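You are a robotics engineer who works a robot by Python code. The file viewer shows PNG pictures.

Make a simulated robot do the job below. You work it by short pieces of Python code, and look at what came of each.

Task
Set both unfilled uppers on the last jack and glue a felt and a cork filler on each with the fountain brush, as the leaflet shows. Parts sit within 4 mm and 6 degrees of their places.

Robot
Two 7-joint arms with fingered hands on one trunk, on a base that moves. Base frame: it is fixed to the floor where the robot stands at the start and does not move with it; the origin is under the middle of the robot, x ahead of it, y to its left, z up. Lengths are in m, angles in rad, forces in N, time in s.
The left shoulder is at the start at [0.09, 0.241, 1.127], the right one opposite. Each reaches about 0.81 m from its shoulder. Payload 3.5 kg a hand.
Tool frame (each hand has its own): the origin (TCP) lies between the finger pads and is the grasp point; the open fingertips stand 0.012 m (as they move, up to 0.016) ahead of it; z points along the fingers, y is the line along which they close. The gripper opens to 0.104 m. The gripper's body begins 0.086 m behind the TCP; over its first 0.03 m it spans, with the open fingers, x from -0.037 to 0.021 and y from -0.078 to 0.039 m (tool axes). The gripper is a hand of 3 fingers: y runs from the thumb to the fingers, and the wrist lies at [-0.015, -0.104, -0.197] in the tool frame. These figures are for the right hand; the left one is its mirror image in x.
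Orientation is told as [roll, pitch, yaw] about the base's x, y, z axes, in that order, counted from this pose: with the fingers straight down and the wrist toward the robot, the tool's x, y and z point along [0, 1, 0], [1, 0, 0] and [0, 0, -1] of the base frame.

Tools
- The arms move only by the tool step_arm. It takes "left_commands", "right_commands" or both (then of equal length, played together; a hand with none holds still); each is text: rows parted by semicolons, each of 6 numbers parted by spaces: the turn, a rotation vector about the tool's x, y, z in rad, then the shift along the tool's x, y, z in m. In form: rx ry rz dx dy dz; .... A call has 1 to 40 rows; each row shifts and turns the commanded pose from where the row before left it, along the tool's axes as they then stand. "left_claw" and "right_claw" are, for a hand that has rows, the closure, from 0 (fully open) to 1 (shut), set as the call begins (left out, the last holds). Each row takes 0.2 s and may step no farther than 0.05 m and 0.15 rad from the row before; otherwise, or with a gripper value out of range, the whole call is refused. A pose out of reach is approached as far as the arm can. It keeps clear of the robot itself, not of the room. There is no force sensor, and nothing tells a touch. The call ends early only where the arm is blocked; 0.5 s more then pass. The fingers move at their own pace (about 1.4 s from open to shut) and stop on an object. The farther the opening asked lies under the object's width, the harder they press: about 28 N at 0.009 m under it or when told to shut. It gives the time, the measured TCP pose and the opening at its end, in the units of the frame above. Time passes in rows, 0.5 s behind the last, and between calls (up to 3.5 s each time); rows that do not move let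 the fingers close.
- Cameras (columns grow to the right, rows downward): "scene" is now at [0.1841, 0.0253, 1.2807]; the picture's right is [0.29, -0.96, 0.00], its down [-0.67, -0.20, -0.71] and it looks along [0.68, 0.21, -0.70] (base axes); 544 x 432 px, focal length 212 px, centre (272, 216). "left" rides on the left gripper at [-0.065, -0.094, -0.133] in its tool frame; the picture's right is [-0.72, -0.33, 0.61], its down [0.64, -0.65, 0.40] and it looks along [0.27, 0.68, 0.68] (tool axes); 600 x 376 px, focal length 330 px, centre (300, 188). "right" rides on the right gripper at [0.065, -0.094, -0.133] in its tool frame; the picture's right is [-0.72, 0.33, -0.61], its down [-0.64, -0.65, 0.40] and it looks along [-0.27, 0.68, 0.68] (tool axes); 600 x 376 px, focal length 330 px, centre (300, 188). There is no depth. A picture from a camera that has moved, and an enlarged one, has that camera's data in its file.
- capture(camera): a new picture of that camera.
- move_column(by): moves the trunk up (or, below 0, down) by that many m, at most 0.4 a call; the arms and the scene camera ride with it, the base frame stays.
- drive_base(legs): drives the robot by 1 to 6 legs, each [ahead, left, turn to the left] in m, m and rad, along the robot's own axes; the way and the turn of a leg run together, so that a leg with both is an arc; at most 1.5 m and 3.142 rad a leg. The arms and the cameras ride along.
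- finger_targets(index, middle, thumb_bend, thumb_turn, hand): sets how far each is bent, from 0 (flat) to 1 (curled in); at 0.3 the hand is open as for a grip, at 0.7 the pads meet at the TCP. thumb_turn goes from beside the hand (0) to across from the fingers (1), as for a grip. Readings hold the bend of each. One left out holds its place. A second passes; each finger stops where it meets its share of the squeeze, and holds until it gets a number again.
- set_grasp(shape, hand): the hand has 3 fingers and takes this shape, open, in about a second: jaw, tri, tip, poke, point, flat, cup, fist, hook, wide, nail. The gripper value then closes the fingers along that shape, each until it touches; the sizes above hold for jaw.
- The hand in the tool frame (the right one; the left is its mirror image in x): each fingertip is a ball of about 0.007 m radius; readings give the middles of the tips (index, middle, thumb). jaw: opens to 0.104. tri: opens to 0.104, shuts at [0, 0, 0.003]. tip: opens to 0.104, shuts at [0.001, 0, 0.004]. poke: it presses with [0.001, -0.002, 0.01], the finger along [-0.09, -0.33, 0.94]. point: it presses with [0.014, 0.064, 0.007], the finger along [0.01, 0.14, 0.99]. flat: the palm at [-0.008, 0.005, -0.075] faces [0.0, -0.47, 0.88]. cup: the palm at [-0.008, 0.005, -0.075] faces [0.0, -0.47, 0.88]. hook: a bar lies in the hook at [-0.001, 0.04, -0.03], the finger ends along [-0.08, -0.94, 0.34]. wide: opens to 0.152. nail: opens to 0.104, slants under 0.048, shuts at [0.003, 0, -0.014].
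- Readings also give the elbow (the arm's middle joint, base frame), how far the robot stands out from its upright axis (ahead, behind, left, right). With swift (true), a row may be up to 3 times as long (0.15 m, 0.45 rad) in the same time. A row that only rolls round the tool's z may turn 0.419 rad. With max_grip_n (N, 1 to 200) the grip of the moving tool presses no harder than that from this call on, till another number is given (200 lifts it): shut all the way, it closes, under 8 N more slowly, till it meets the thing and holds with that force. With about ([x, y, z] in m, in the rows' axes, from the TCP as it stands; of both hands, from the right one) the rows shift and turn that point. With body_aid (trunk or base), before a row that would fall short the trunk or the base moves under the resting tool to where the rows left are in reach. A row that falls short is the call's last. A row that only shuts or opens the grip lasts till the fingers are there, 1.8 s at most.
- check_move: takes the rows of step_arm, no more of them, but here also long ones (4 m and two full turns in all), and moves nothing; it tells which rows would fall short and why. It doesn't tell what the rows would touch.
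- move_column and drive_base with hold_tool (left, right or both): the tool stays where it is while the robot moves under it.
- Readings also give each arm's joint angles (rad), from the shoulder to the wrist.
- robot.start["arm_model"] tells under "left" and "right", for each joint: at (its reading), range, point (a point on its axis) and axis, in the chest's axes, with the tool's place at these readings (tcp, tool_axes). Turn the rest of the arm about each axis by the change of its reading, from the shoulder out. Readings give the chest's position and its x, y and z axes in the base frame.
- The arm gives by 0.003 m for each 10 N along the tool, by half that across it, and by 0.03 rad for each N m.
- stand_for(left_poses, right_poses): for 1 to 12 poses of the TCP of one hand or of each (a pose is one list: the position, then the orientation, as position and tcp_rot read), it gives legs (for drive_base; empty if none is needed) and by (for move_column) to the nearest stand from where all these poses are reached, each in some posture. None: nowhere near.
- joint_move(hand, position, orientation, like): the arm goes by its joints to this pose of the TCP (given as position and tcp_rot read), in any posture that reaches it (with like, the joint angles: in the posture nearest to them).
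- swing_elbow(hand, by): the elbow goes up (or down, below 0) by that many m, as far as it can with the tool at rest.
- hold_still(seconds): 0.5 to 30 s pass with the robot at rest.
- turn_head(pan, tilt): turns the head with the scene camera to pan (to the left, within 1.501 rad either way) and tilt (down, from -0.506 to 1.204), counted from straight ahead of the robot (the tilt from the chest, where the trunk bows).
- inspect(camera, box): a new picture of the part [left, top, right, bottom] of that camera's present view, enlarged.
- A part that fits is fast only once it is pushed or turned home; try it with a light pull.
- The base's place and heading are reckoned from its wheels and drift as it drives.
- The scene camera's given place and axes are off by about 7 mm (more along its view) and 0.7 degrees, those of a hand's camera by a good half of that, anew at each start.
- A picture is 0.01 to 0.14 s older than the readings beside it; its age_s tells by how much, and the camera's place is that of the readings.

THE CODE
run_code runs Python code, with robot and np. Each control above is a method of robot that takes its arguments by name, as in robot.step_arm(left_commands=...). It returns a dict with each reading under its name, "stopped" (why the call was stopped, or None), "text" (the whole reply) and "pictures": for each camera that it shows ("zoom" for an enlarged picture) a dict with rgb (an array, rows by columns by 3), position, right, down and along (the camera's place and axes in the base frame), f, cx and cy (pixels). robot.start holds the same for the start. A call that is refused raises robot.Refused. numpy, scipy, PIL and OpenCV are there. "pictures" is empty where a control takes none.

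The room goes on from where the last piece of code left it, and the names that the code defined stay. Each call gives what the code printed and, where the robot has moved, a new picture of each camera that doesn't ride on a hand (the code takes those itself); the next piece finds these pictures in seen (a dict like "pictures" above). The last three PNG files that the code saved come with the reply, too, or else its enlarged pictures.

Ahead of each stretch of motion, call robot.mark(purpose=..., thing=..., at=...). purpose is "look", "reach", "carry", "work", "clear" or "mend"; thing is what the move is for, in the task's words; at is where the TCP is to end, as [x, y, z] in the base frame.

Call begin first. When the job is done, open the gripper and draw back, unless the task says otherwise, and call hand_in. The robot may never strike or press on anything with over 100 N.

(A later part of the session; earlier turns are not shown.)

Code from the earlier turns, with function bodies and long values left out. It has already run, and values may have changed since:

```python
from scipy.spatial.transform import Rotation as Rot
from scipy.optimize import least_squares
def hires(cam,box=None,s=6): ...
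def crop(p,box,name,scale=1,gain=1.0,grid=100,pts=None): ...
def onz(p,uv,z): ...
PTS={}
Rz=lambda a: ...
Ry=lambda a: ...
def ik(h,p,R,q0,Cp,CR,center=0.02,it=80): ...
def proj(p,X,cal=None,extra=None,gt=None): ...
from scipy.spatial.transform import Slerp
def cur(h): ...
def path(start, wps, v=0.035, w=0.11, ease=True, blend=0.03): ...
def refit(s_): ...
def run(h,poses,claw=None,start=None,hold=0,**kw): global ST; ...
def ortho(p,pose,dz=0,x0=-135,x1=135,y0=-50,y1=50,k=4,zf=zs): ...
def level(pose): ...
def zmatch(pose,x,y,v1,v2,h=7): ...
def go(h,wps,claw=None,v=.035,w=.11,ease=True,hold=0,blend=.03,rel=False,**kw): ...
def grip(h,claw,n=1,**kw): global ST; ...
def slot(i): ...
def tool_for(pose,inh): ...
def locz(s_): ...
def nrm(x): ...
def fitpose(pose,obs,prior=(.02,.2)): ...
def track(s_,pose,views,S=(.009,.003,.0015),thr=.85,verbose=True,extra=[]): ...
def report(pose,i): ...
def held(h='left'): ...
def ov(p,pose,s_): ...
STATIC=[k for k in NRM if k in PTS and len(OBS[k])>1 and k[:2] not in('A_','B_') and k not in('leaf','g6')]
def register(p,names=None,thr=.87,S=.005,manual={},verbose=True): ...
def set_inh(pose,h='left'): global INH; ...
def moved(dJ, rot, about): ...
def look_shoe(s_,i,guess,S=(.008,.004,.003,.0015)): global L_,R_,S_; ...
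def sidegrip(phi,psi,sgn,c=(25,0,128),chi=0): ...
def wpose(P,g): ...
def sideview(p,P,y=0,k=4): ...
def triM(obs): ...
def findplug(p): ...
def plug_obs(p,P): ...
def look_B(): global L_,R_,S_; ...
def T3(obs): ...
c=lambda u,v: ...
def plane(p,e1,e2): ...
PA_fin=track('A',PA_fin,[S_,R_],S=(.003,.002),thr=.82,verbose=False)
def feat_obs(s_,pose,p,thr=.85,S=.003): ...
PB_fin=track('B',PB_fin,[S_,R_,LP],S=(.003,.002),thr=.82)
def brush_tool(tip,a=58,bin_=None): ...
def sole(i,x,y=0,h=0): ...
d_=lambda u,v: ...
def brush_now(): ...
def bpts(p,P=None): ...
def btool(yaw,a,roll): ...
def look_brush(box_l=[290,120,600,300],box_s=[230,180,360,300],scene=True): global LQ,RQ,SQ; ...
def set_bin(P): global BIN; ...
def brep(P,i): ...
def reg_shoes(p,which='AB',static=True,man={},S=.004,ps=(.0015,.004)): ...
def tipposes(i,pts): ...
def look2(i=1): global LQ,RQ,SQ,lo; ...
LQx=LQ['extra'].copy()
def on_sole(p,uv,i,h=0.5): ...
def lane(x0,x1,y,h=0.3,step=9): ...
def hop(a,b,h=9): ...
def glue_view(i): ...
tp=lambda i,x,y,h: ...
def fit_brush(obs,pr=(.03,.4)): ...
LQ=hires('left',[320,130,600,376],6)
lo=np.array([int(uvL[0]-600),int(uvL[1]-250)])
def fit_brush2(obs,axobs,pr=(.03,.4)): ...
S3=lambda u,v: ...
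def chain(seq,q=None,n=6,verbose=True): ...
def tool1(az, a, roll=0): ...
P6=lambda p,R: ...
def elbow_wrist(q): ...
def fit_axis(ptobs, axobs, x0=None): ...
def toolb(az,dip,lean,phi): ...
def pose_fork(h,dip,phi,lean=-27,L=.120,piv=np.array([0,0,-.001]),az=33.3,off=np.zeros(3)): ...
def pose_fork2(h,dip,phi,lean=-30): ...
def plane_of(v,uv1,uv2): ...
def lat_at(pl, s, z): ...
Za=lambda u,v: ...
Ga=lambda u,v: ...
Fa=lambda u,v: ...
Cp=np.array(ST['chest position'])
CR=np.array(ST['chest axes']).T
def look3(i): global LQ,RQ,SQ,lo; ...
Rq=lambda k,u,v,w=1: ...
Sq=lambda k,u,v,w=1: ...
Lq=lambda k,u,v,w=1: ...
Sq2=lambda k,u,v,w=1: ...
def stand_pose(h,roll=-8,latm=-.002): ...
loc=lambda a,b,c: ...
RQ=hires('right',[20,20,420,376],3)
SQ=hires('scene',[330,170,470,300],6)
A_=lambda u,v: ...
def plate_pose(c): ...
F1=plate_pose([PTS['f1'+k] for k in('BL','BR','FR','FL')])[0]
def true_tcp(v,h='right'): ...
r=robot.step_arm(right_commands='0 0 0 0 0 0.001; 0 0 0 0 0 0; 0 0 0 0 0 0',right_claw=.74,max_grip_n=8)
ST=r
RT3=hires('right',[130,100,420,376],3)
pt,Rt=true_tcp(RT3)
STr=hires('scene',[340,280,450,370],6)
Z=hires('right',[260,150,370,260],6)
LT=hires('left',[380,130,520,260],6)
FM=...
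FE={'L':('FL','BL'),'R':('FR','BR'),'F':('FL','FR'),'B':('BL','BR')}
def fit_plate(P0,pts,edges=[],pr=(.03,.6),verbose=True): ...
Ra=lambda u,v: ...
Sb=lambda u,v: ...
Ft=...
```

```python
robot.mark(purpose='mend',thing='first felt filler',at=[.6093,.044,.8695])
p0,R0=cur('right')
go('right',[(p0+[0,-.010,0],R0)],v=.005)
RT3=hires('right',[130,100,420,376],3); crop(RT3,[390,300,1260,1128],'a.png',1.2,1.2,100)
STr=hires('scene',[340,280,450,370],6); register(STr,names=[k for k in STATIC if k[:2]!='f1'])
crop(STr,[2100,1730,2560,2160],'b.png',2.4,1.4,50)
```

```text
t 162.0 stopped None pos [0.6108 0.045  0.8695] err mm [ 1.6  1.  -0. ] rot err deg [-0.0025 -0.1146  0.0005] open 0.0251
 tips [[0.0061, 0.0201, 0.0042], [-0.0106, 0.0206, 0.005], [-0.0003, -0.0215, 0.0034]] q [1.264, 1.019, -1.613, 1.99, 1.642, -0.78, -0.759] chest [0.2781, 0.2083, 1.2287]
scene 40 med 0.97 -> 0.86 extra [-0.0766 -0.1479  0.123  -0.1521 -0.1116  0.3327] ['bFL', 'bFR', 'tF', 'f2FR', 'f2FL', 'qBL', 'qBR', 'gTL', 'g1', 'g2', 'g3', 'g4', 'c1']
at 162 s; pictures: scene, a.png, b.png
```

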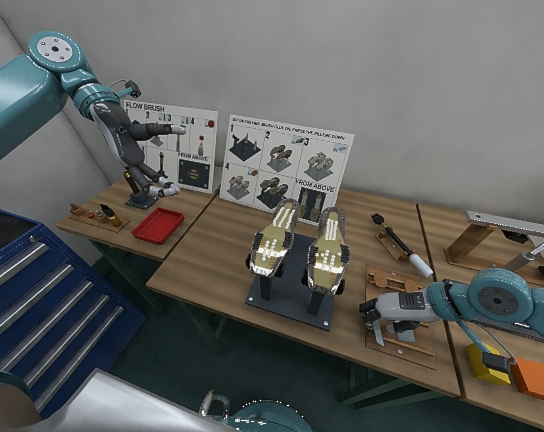

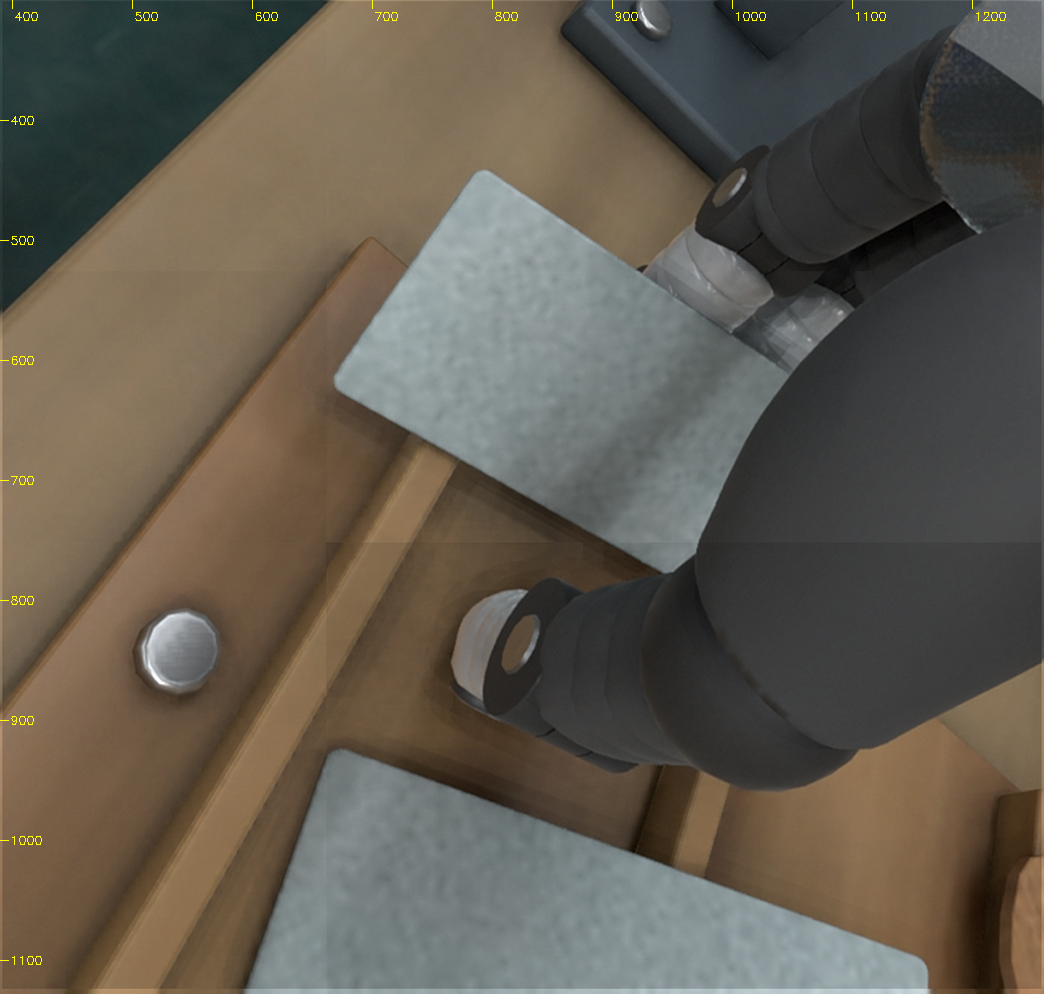

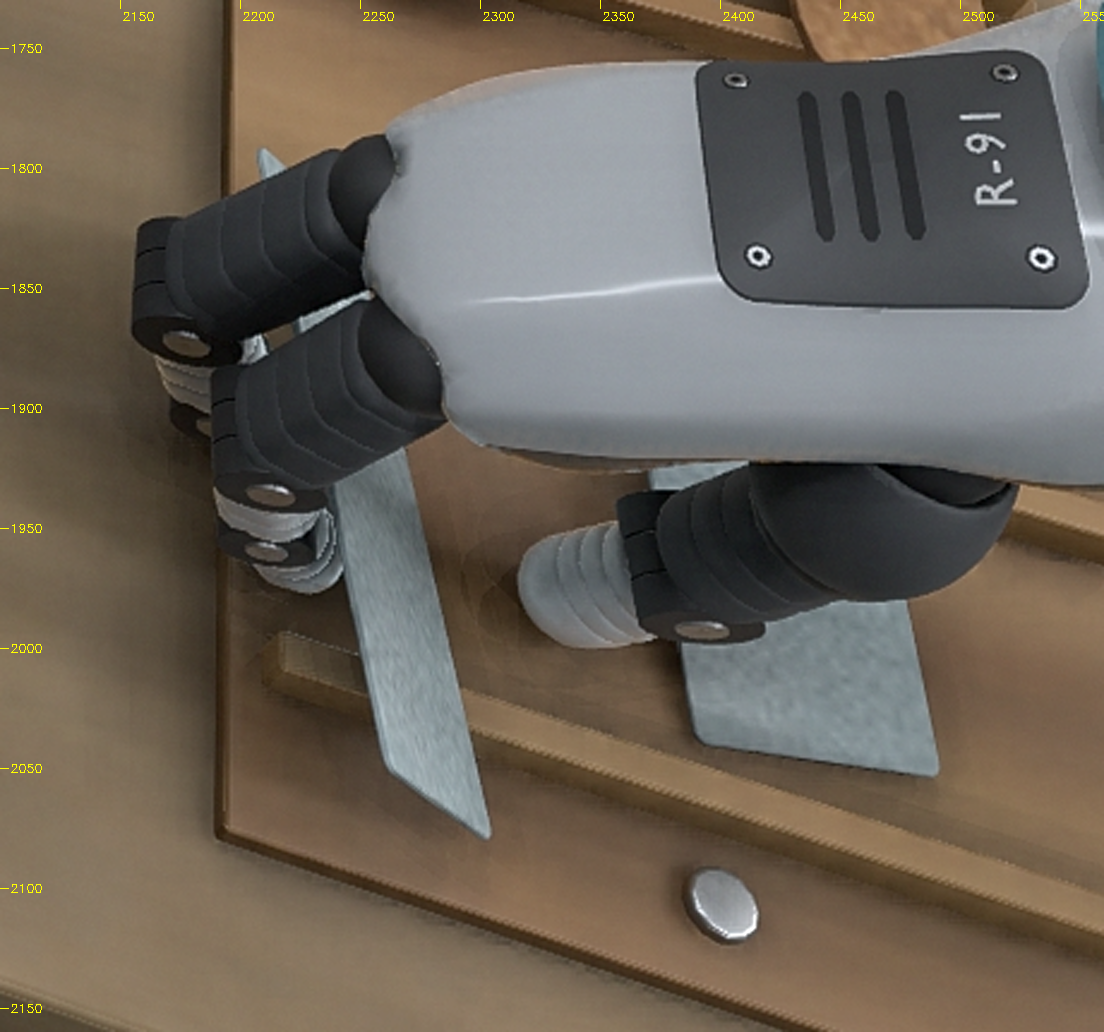

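```python
p0,R0=cur('right')
go('right',[(p0+[0,.009,0],Rz(3)@R0),(p0+[-.001,.018,0],Rz(8)@R0)],v=.004,claw=.52)
RT3=hires('right',[130,100,420,376],3); crop(RT3,[390,300,1260,1128],'a.png',1.2,1.2,100)
STr=hires('scene',[340,280,450,370],6); register(STr,names=[k for k in STATIC if k[:2]!='f1'])
crop(STr,[2060,1730,2520,2160],'b.png',2.4,1.4,50)
```

```text
t 163.4 stopped None pos [0.6095 0.0611 0.8712] err mm [-0.3 -1.9  1.7] rot err deg [0.4276 0.2824 0.2506] open 0.0477
 tips [[0.0061, 0.0315, 0.004], [-0.0111, 0.0313, 0.0031], [-0.0002, -0.0328, 0.0024]] q [1.267, 0.941, -1.597, 1.939, 1.714, -0.852, -0.892] chest [0.2782, 0.2084, 1.2287]
scene 41 med 0.9 -> 0.82 extra [-0.0713 -0.095   0.0286 -0.1014 -0.0481  0.305 ] ['bFL', 'bFR', 'tF', 'f2FR', 'f2FL', 'qBL', 'qBR', 'gTL', 'g1', 'g2', 'g3', 'g4', 'c1']
at 163 s; pictures: scene, a.png, b.png
```

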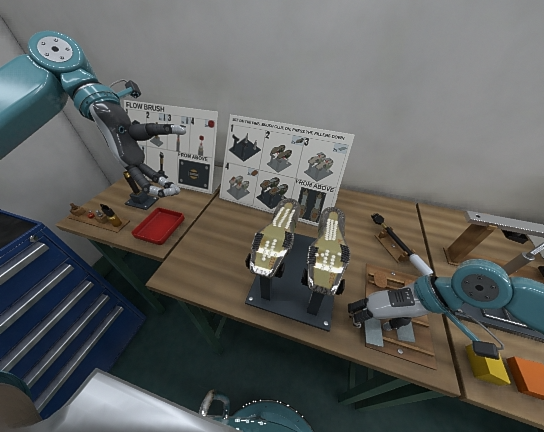

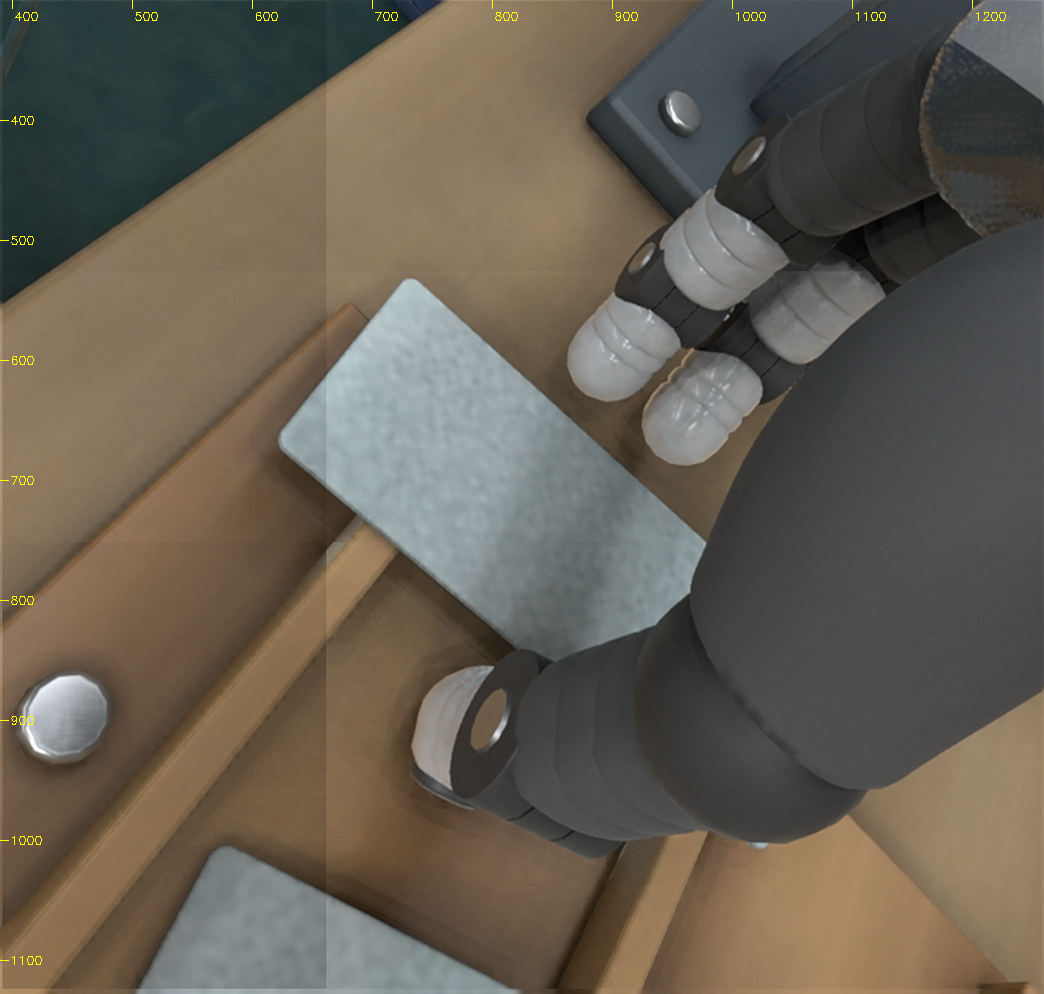

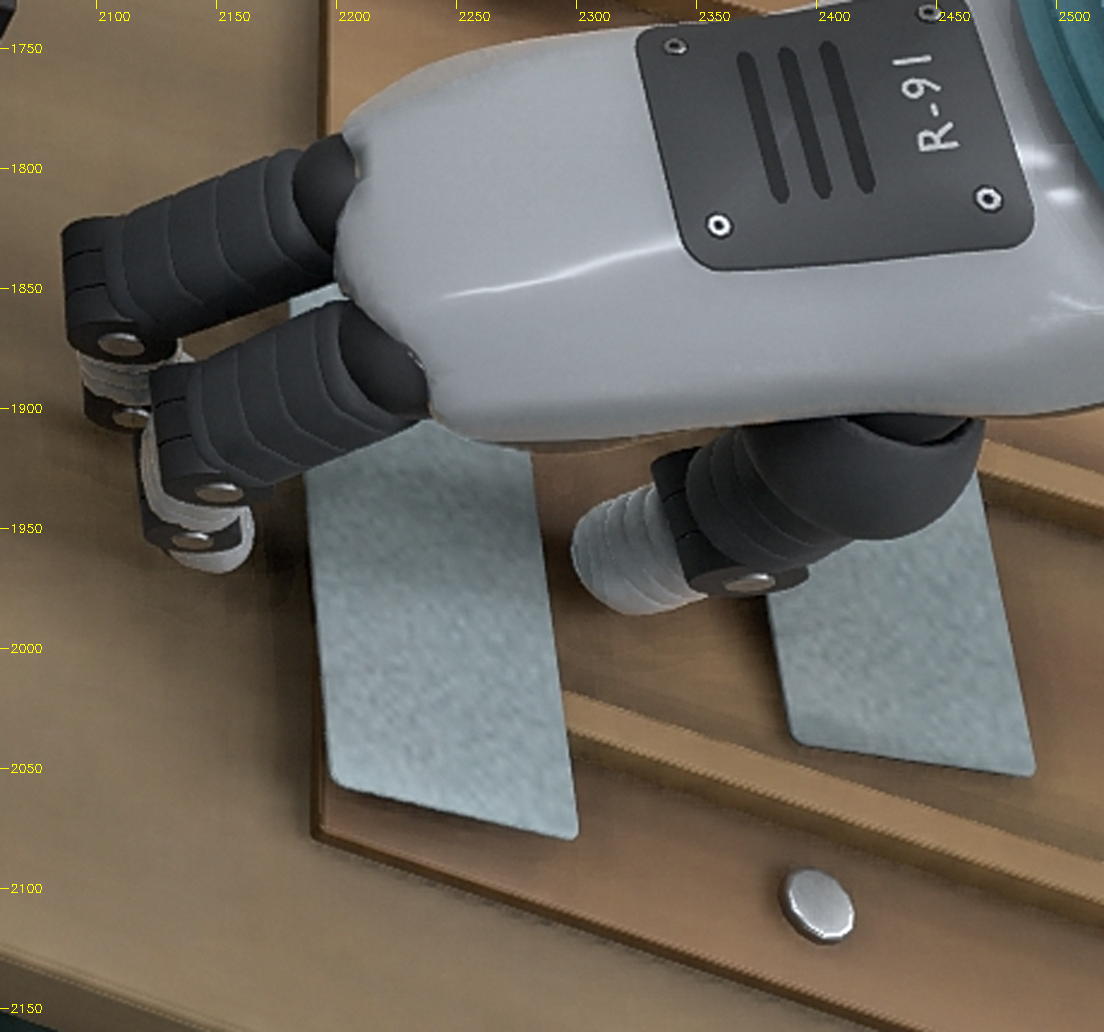

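```python
RZ=hires('right',[190,160,350,320],6)
Ra=lambda u,v:(390+u/1.2,300+v/1.2); Sb=lambda u,v:(2060+u/2.4,1730+v/2.4)
s=least_squares(lambda e:np.r_[(proj(RT3,PTS['tF'],extra=e)-Ra(66,715))/1.5,(proj(RT3,PTS['bFR'],extra=e)-Ra(681,111))/1.5,(proj(RT3,PTS['f2FL'],extra=e)-Ra(222,846))/1.5,e[:3]/.001,e[3:]/.002],np.zeros(6),x_scale=.001); print(s.x*1000,s.fun.round(1))
RT3['extra']=s.x; RZ['extra']=s.x
Ft=fit_plate(F1,[(RT3,'FL',Ra(410,279)),(RT3,'FR',Ra(279,440)),(STr,'FL',Sb(335,783)),(STr,'FR',Sb(576,838))],[(RT3,'L',Ra(706,543)),(RT3,'R',Ra(518,650)),(STr,'R',Sb(531,455)),(STr,'L',Sb(289,300))])
pt,Rt=true_tcp(RT3); tipsw=[pt+Rt@np.array(t) for t in ST['right_fingertips']]; print(pt,np.round(tipsw,4))
crop(RZ,[1400,1000,2100,1900],'a.png',1.2,1.2,100,pts=[proj(RZ,x) for x in tipsw])
crop(STr,[2090,1880,2400,2030],'b.png',4,1.4,20,pts=[proj(STr,x) for x in tipsw])
```

```text
[ 0.6856  0.1055 -0.4318 -0.5402  1.1556  1.2431] [ 1.3 -1.3  0.6 -0.  -1.5  1.4  0.7  0.1 -0.4 -0.3  0.6  0.6]
res [-0.4 -0.5 -0.6  0.6 -0.6 -0.8  0.9  0.1 -0.5  1.1  1.  -0.7] centre [0.6132 0.06   0.8687] euler [ 0.  -0.2  4.3]
[0.6101 0.061  0.8719] [[0.6003 0.0916 0.8681]
 [0.6174 0.0934 0.869 ]
 [0.6143 0.0285 0.8694]]
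at 163 s; pictures: a.png, b.png
```

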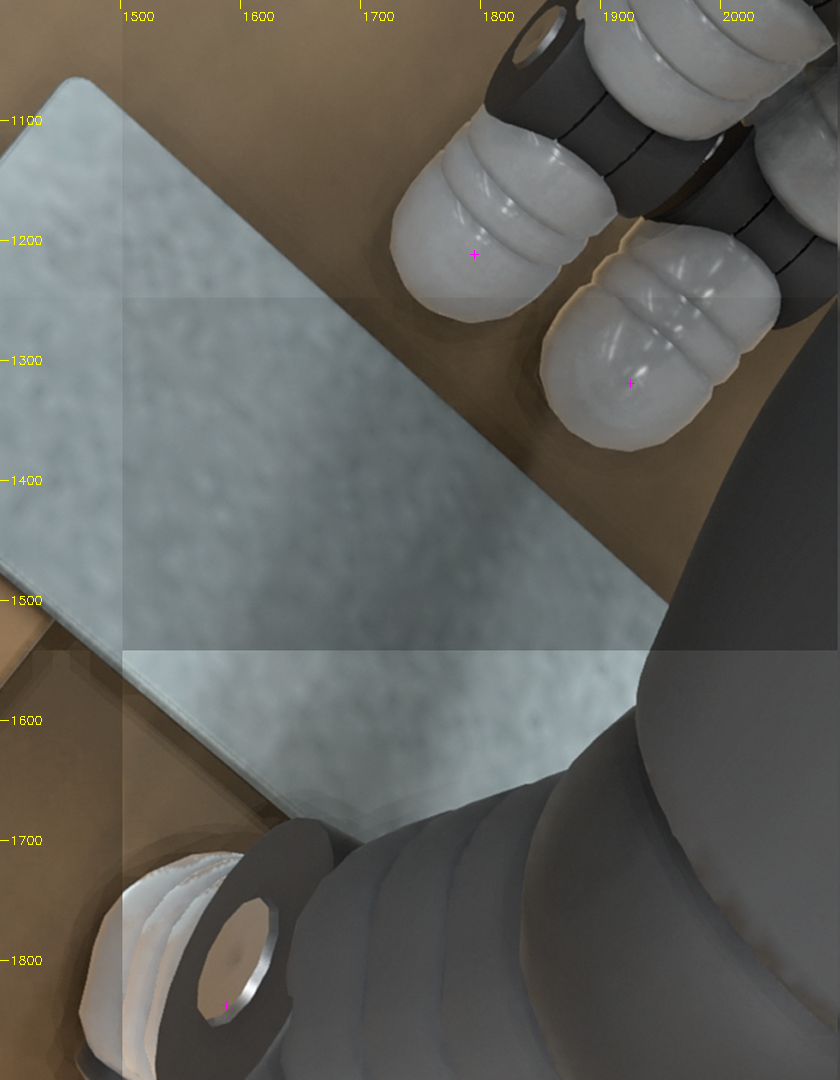

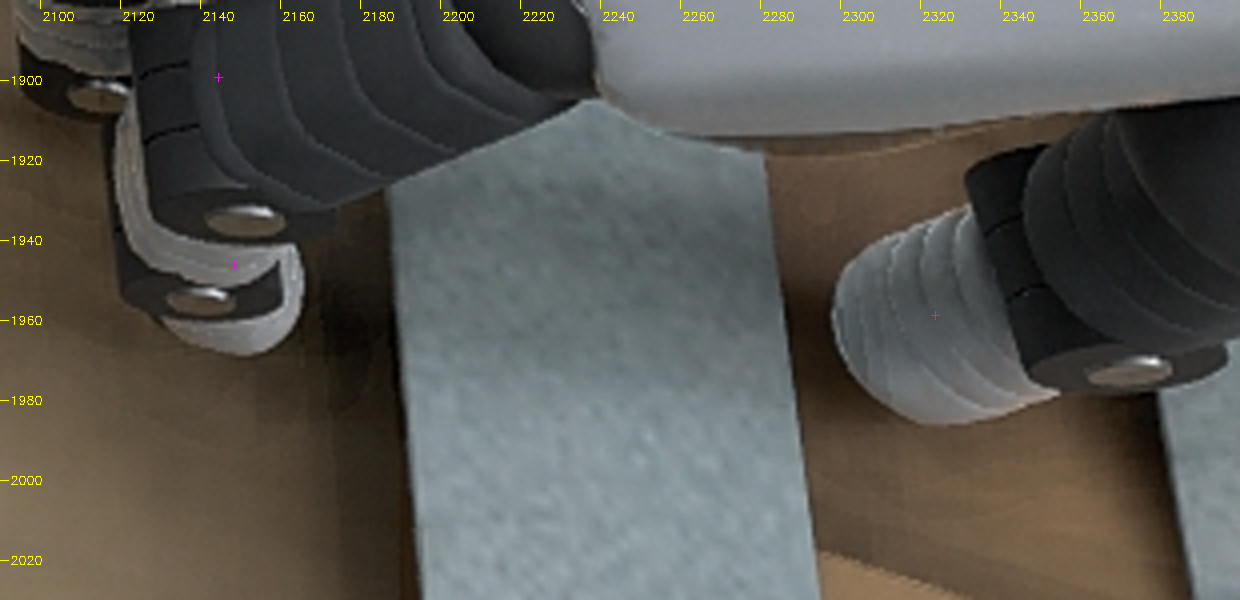

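```python
robot.mark(purpose='reach',thing='first felt filler',at=cur('right')[0].tolist())
grip('right',.74,max_grip_n=5)
RT4=hires('right',[130,100,420,376],3); crop(RT4,[390,300,1260,1128],'a.png',1.2,1.2,100)
STr=hires('scene',[340,280,450,370],6); register(STr,names=[k for k in STATIC if k[:2]!='f1'])
crop(STr,[2060,1730,2520,2160],'b.png',2.4,1.4,50)
```

```text
t 164.8 None pos [0.6097, 0.0611, 0.8712] [0.003, -0.004, 1.693] open 0.0318 tips [[0.0063, 0.0207, 0.0043], [-0.0106, 0.021, 0.0039], [0.0001, -0.0267, 0.0028]] [0.59, 0.59, 0.57, 1.0]
scene 40 med 0.91 -> 0.88 extra [-0.0648 -0.1092  0.0066 -0.1059 -0.0717  0.3592] ['bFL', 'bFR', 'tF', 'f2FR', 'f2FL', 'qBL', 'qBR', 'gTL', 'g1', 'g2', 'g3', 'g4', 'c1']
at 165 s; pictures: scene, a.png, b.png
```

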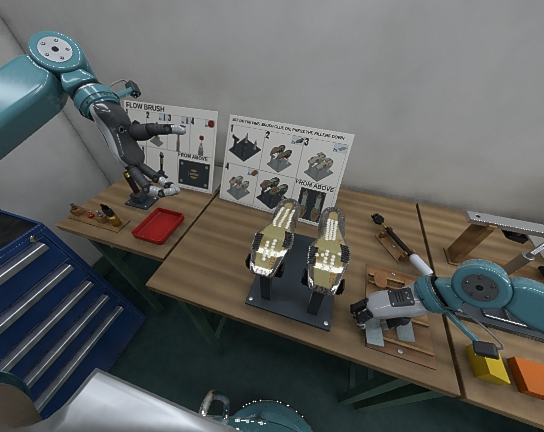

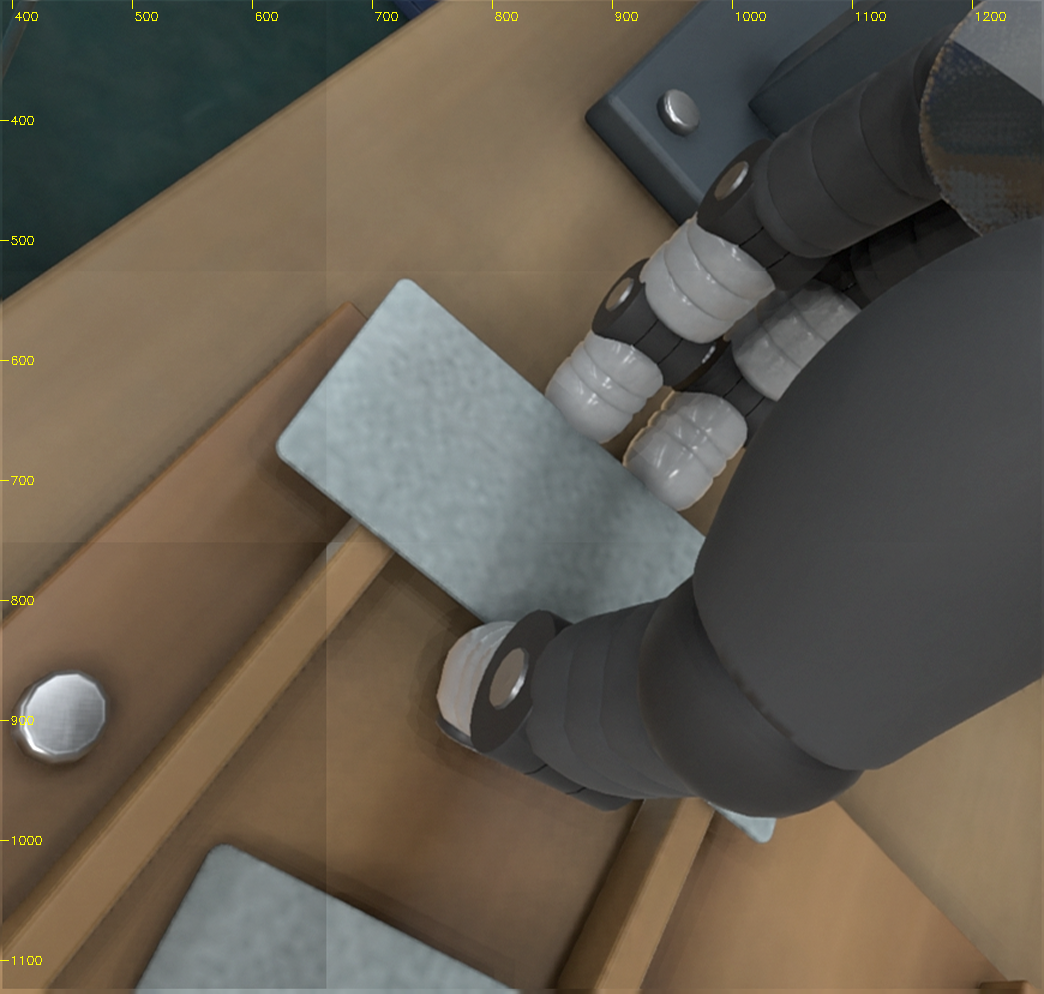

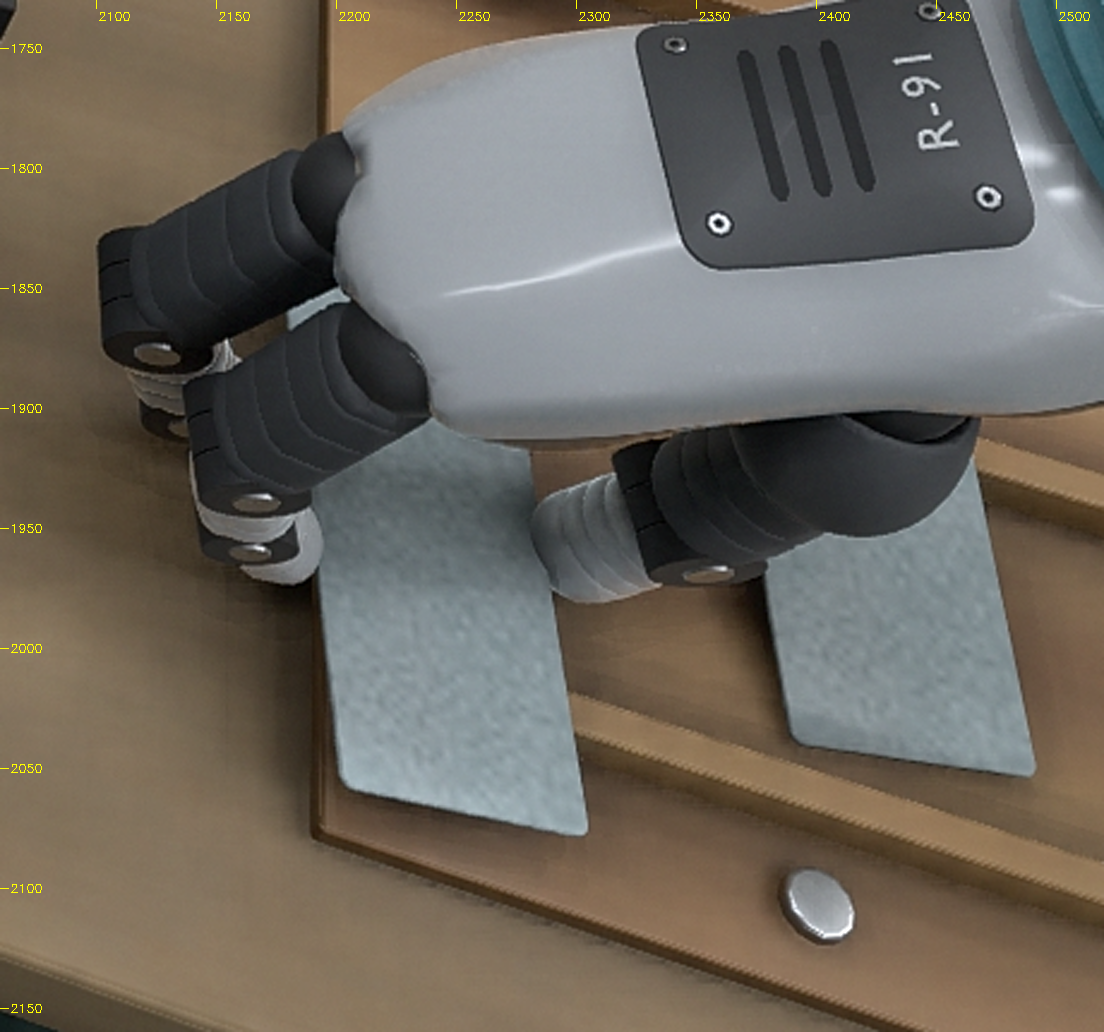

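```python
def felt_target(i,h=0):
    P=PA_fin if i<0 else PB_fin; return P[0]@Ry(13.9), P[0]@np.array([.0281,-.0003,.1626+h])+P[1]
robot.mark(purpose='carry',thing='first felt filler',at=felt_target(1)[1].tolist())
p0,R0=cur('right')
go('right',[(p0+[0,0,.012],R0),(p0+[0,0,.045],R0)],v=.014)
RT4=hires('right',[130,100,420,376],3); crop(RT4,[390,300,1260,1128],'a.png',1.2,1.2,100)
STr=hires('scene',[340,270,460,370],6); register(STr,names=[k for k in STATIC if k[:2]!='f1'])
crop(STr,[2100,1680,2560,2160],'b.png',2.2,1.4,50)
```

```text
t 166.1 stopped None pos [0.6095 0.0603 0.9153] err mm [-0.2 -0.8 -0.9] rot err deg [-0.0998 -0.1277 -0.0003] open 0.0318
 tips [[0.0063, 0.0207, 0.0043], [-0.0106, 0.021, 0.0039], [0.0001, -0.0267, 0.0028]] q [1.358, 0.976, -1.574, 2.011, 1.759, -0.913, -0.829] chest [0.278, 0.2084, 1.2295]
scene 38 med 0.91 -> 0.82 extra [-0.1655 -0.0813  0.0391 -0.1902  0.0038  0.1829] ['bFL', 'bFR', 'tB', 'tF', 'f2FR', 'f2FL', 'qBL', 'qBR', 'gTL', 'g1', 'g3', 'g4']
at 166 s; pictures: scene, a.png, b.png
```

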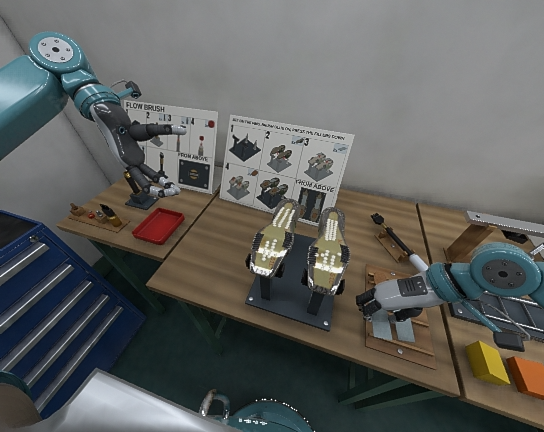

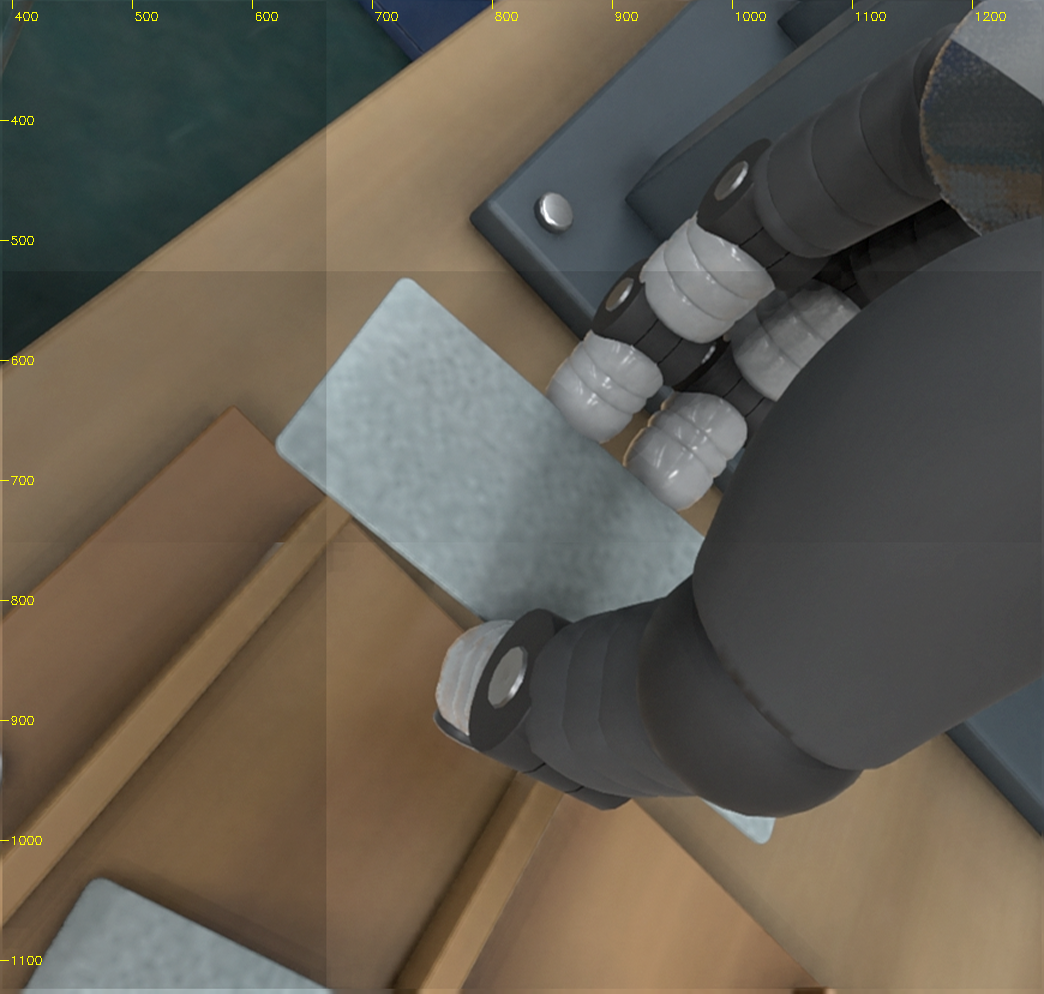

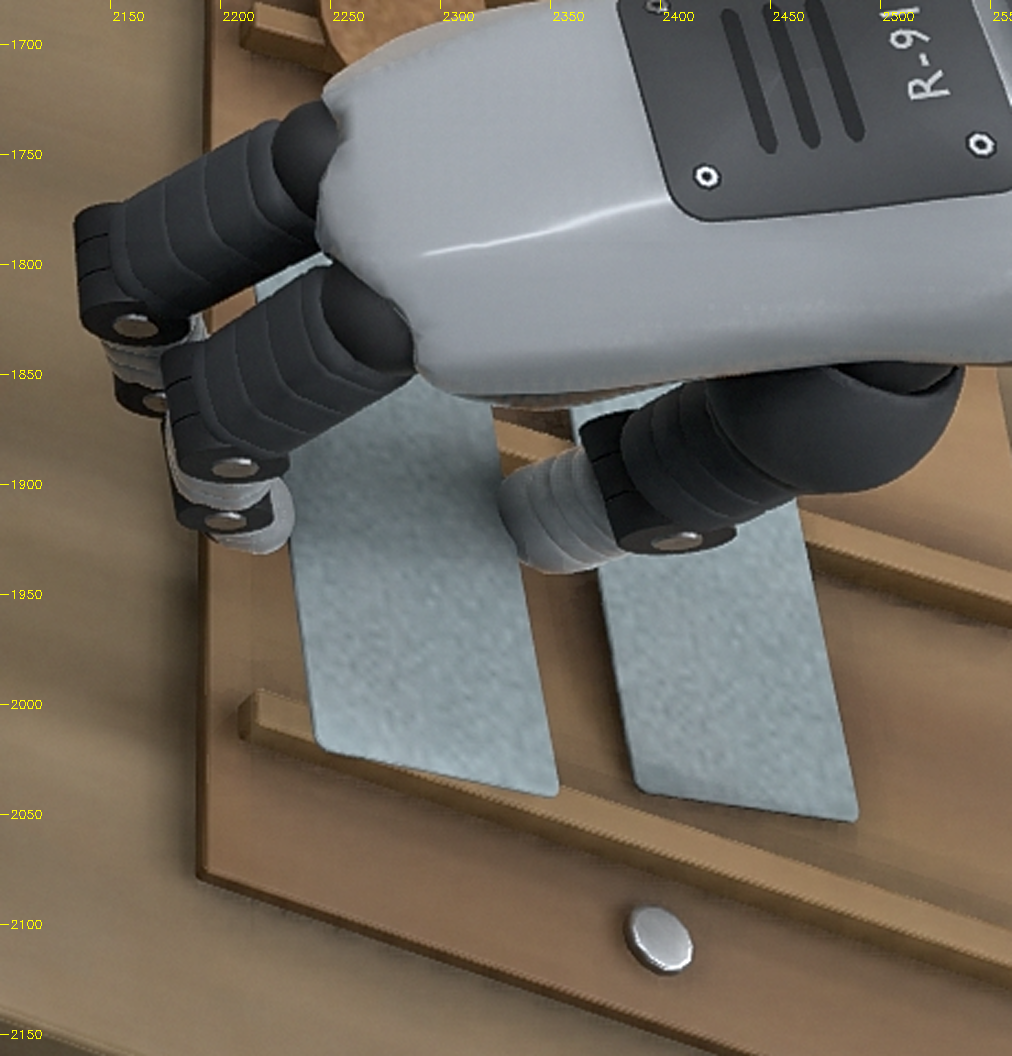

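```python
Sb=lambda u,v:(2100+u/2.2,1680+v/2.2)
p,R=cur('right')
Ft=fit_plate((Rz(6),p+[.003,0,-.003]),[(RT4,'FL',Ra(405,278)),(RT4,'FR',Ra(276,446)),(RT4,'BR',Ra(764,843)),(STr,'FL',Sb(319,748)),(STr,'FR',Sb(558,796))],[(RT4,'L',Ra(703,538)),(STr,'R',Sb(492,410)),(STr,'L',Sb(254,290))])
FIN=(R.T@Ft[0],R.T@(Ft[1]-p)); print(FIN)
def tool_for(P,IN): R=P[0]@IN[0].T; return P[1]-R@IN[1],R
hov=tool_for(felt_target(1,.012),FIN)
sl=Slerp([0,1],Rot.from_matrix([R,hov[1]]))
wps=[([.635,.075,1.03],sl(.15).as_matrix()),([.68,.16,1.095],sl(.5).as_matrix()),([.725,.29,1.085],sl(.95).as_matrix()),(hov[0]+[0,0,.015],hov[1]),hov]
poses=path(cur('right'),wps,.032,.12,blend=.025)
q=np.array(ST['right_joint angles'])
for p_,R_ in poses: 
    q,e,m=ik('right',p_,R_,q,Cp,CR); print(p_.round(3),round(e,4),round(m,2),end=' | ')
run('right',poses,start=cur('right'))
def look_felt(i):
    global RQ,LQ,SQ,lo,so
    RQ=hires('right',[60,40,420,376],3); LQ=hires('left',[320,130,600,300],6); LQ['extra']=LQx
    SQ=hires('scene',[230,170,370,300],6); register(SQ,names=[k for k in STATIC if k[0] not in 'fc'])
    T=felt_target(i); cs=[T[0]@m+T[1] for m in FM.values()]
    crop(RQ,[330,300,1260,1128],'a.png',1.2,1.2,100,pts=[proj(RQ,x) for x in cs])
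    uv=proj(LQ,T[1]); lo=np.array([int(uv[0]-450),int(uv[1]-230)]); crop(LQ,[*lo,*(lo+[900,500])],'b.png',1.4,1.3,100,pts=[proj(LQ,x) for x in cs])
    uv=proj(SQ,T[1]); so=np.array([int(uv[0]-170),int(uv[1]-190)]); crop(SQ,[*so,*(so+[340,340])],'c.png',3,1.3,50,pts=[proj(SQ,x) for x in cs])
look_felt(1)
```

```text
res [ 1.9  0.8  2.5  0.4 -0.  -1.4 -0.4  0.3  0.6  1.3 -0.4  0.7 -1.5] centre [0.6133 0.059  0.9114] euler [-0.4  0.2  5.3]
(array([[-0.9995, -0.0304, -0.0023],
       [-0.0304,  0.9995,  0.0081],
       [ 0.002 ,  0.0081, -1.    ]]), array([-0.0036, -0.0018,  0.0039]))
[0.612 0.062 0.929] 0.0 0.5 | [0.619 0.066 0.958] 0.0 0.5 | [0.626 0.07  0.988] 0.0 0.52 | [0.633 0.075 1.016] 0.0 0.55 | [0.642 0.088 1.039] 0.0 0.6 | [0.654 0.11  1.057] 0.0 0.67 | [0.665 0.132 1.074] 0.0 0.65 | [0.677 0.156 1.088] 0.0 0.62 | [0.688 0.182 1.093] 0.0 0.61 | [0.698 0.211 1.091] 0.0 0.61 | [0.708 0.24  1.089] 0.0 0.6 | [0.717 0.268 1.086] 0.0 0.51 | [0.725 0.293 1.077] 0.0 0.41 | [0.728 0.31  1.054] 0.0 0.34 | [0.728 0.311 1.044] 0.0 0.34 | t 169.5 stopped None pos [0.7289 0.3119 1.0438] err mm [ 1.2187  0.6121 -0.2867] rot err deg [-0.0722  0.0547 -0.2817] open 0.0318
 tips [[0.0063, 0.0207, 0.0043], [-0.0106, 0.021, 0.0039], [0.0001, -0.0267, 0.0028]] q [1.632, -0.04, -1.443, 0.874, 2.021, -1.269, -0.661] chest [0.2772, 0.2079, 1.2302]
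scene 27 med 0.35 -> 0.27 extra [ 0.0564 -0.2266  0.2794 -0.1893 -0.0361 -0.2492] ['bFL', 'bFR', 'tF', 'qBR', 'gTL', 'g1', 'g4']
at 170 s; pictures: scene, a.png, b.png, c.png
```

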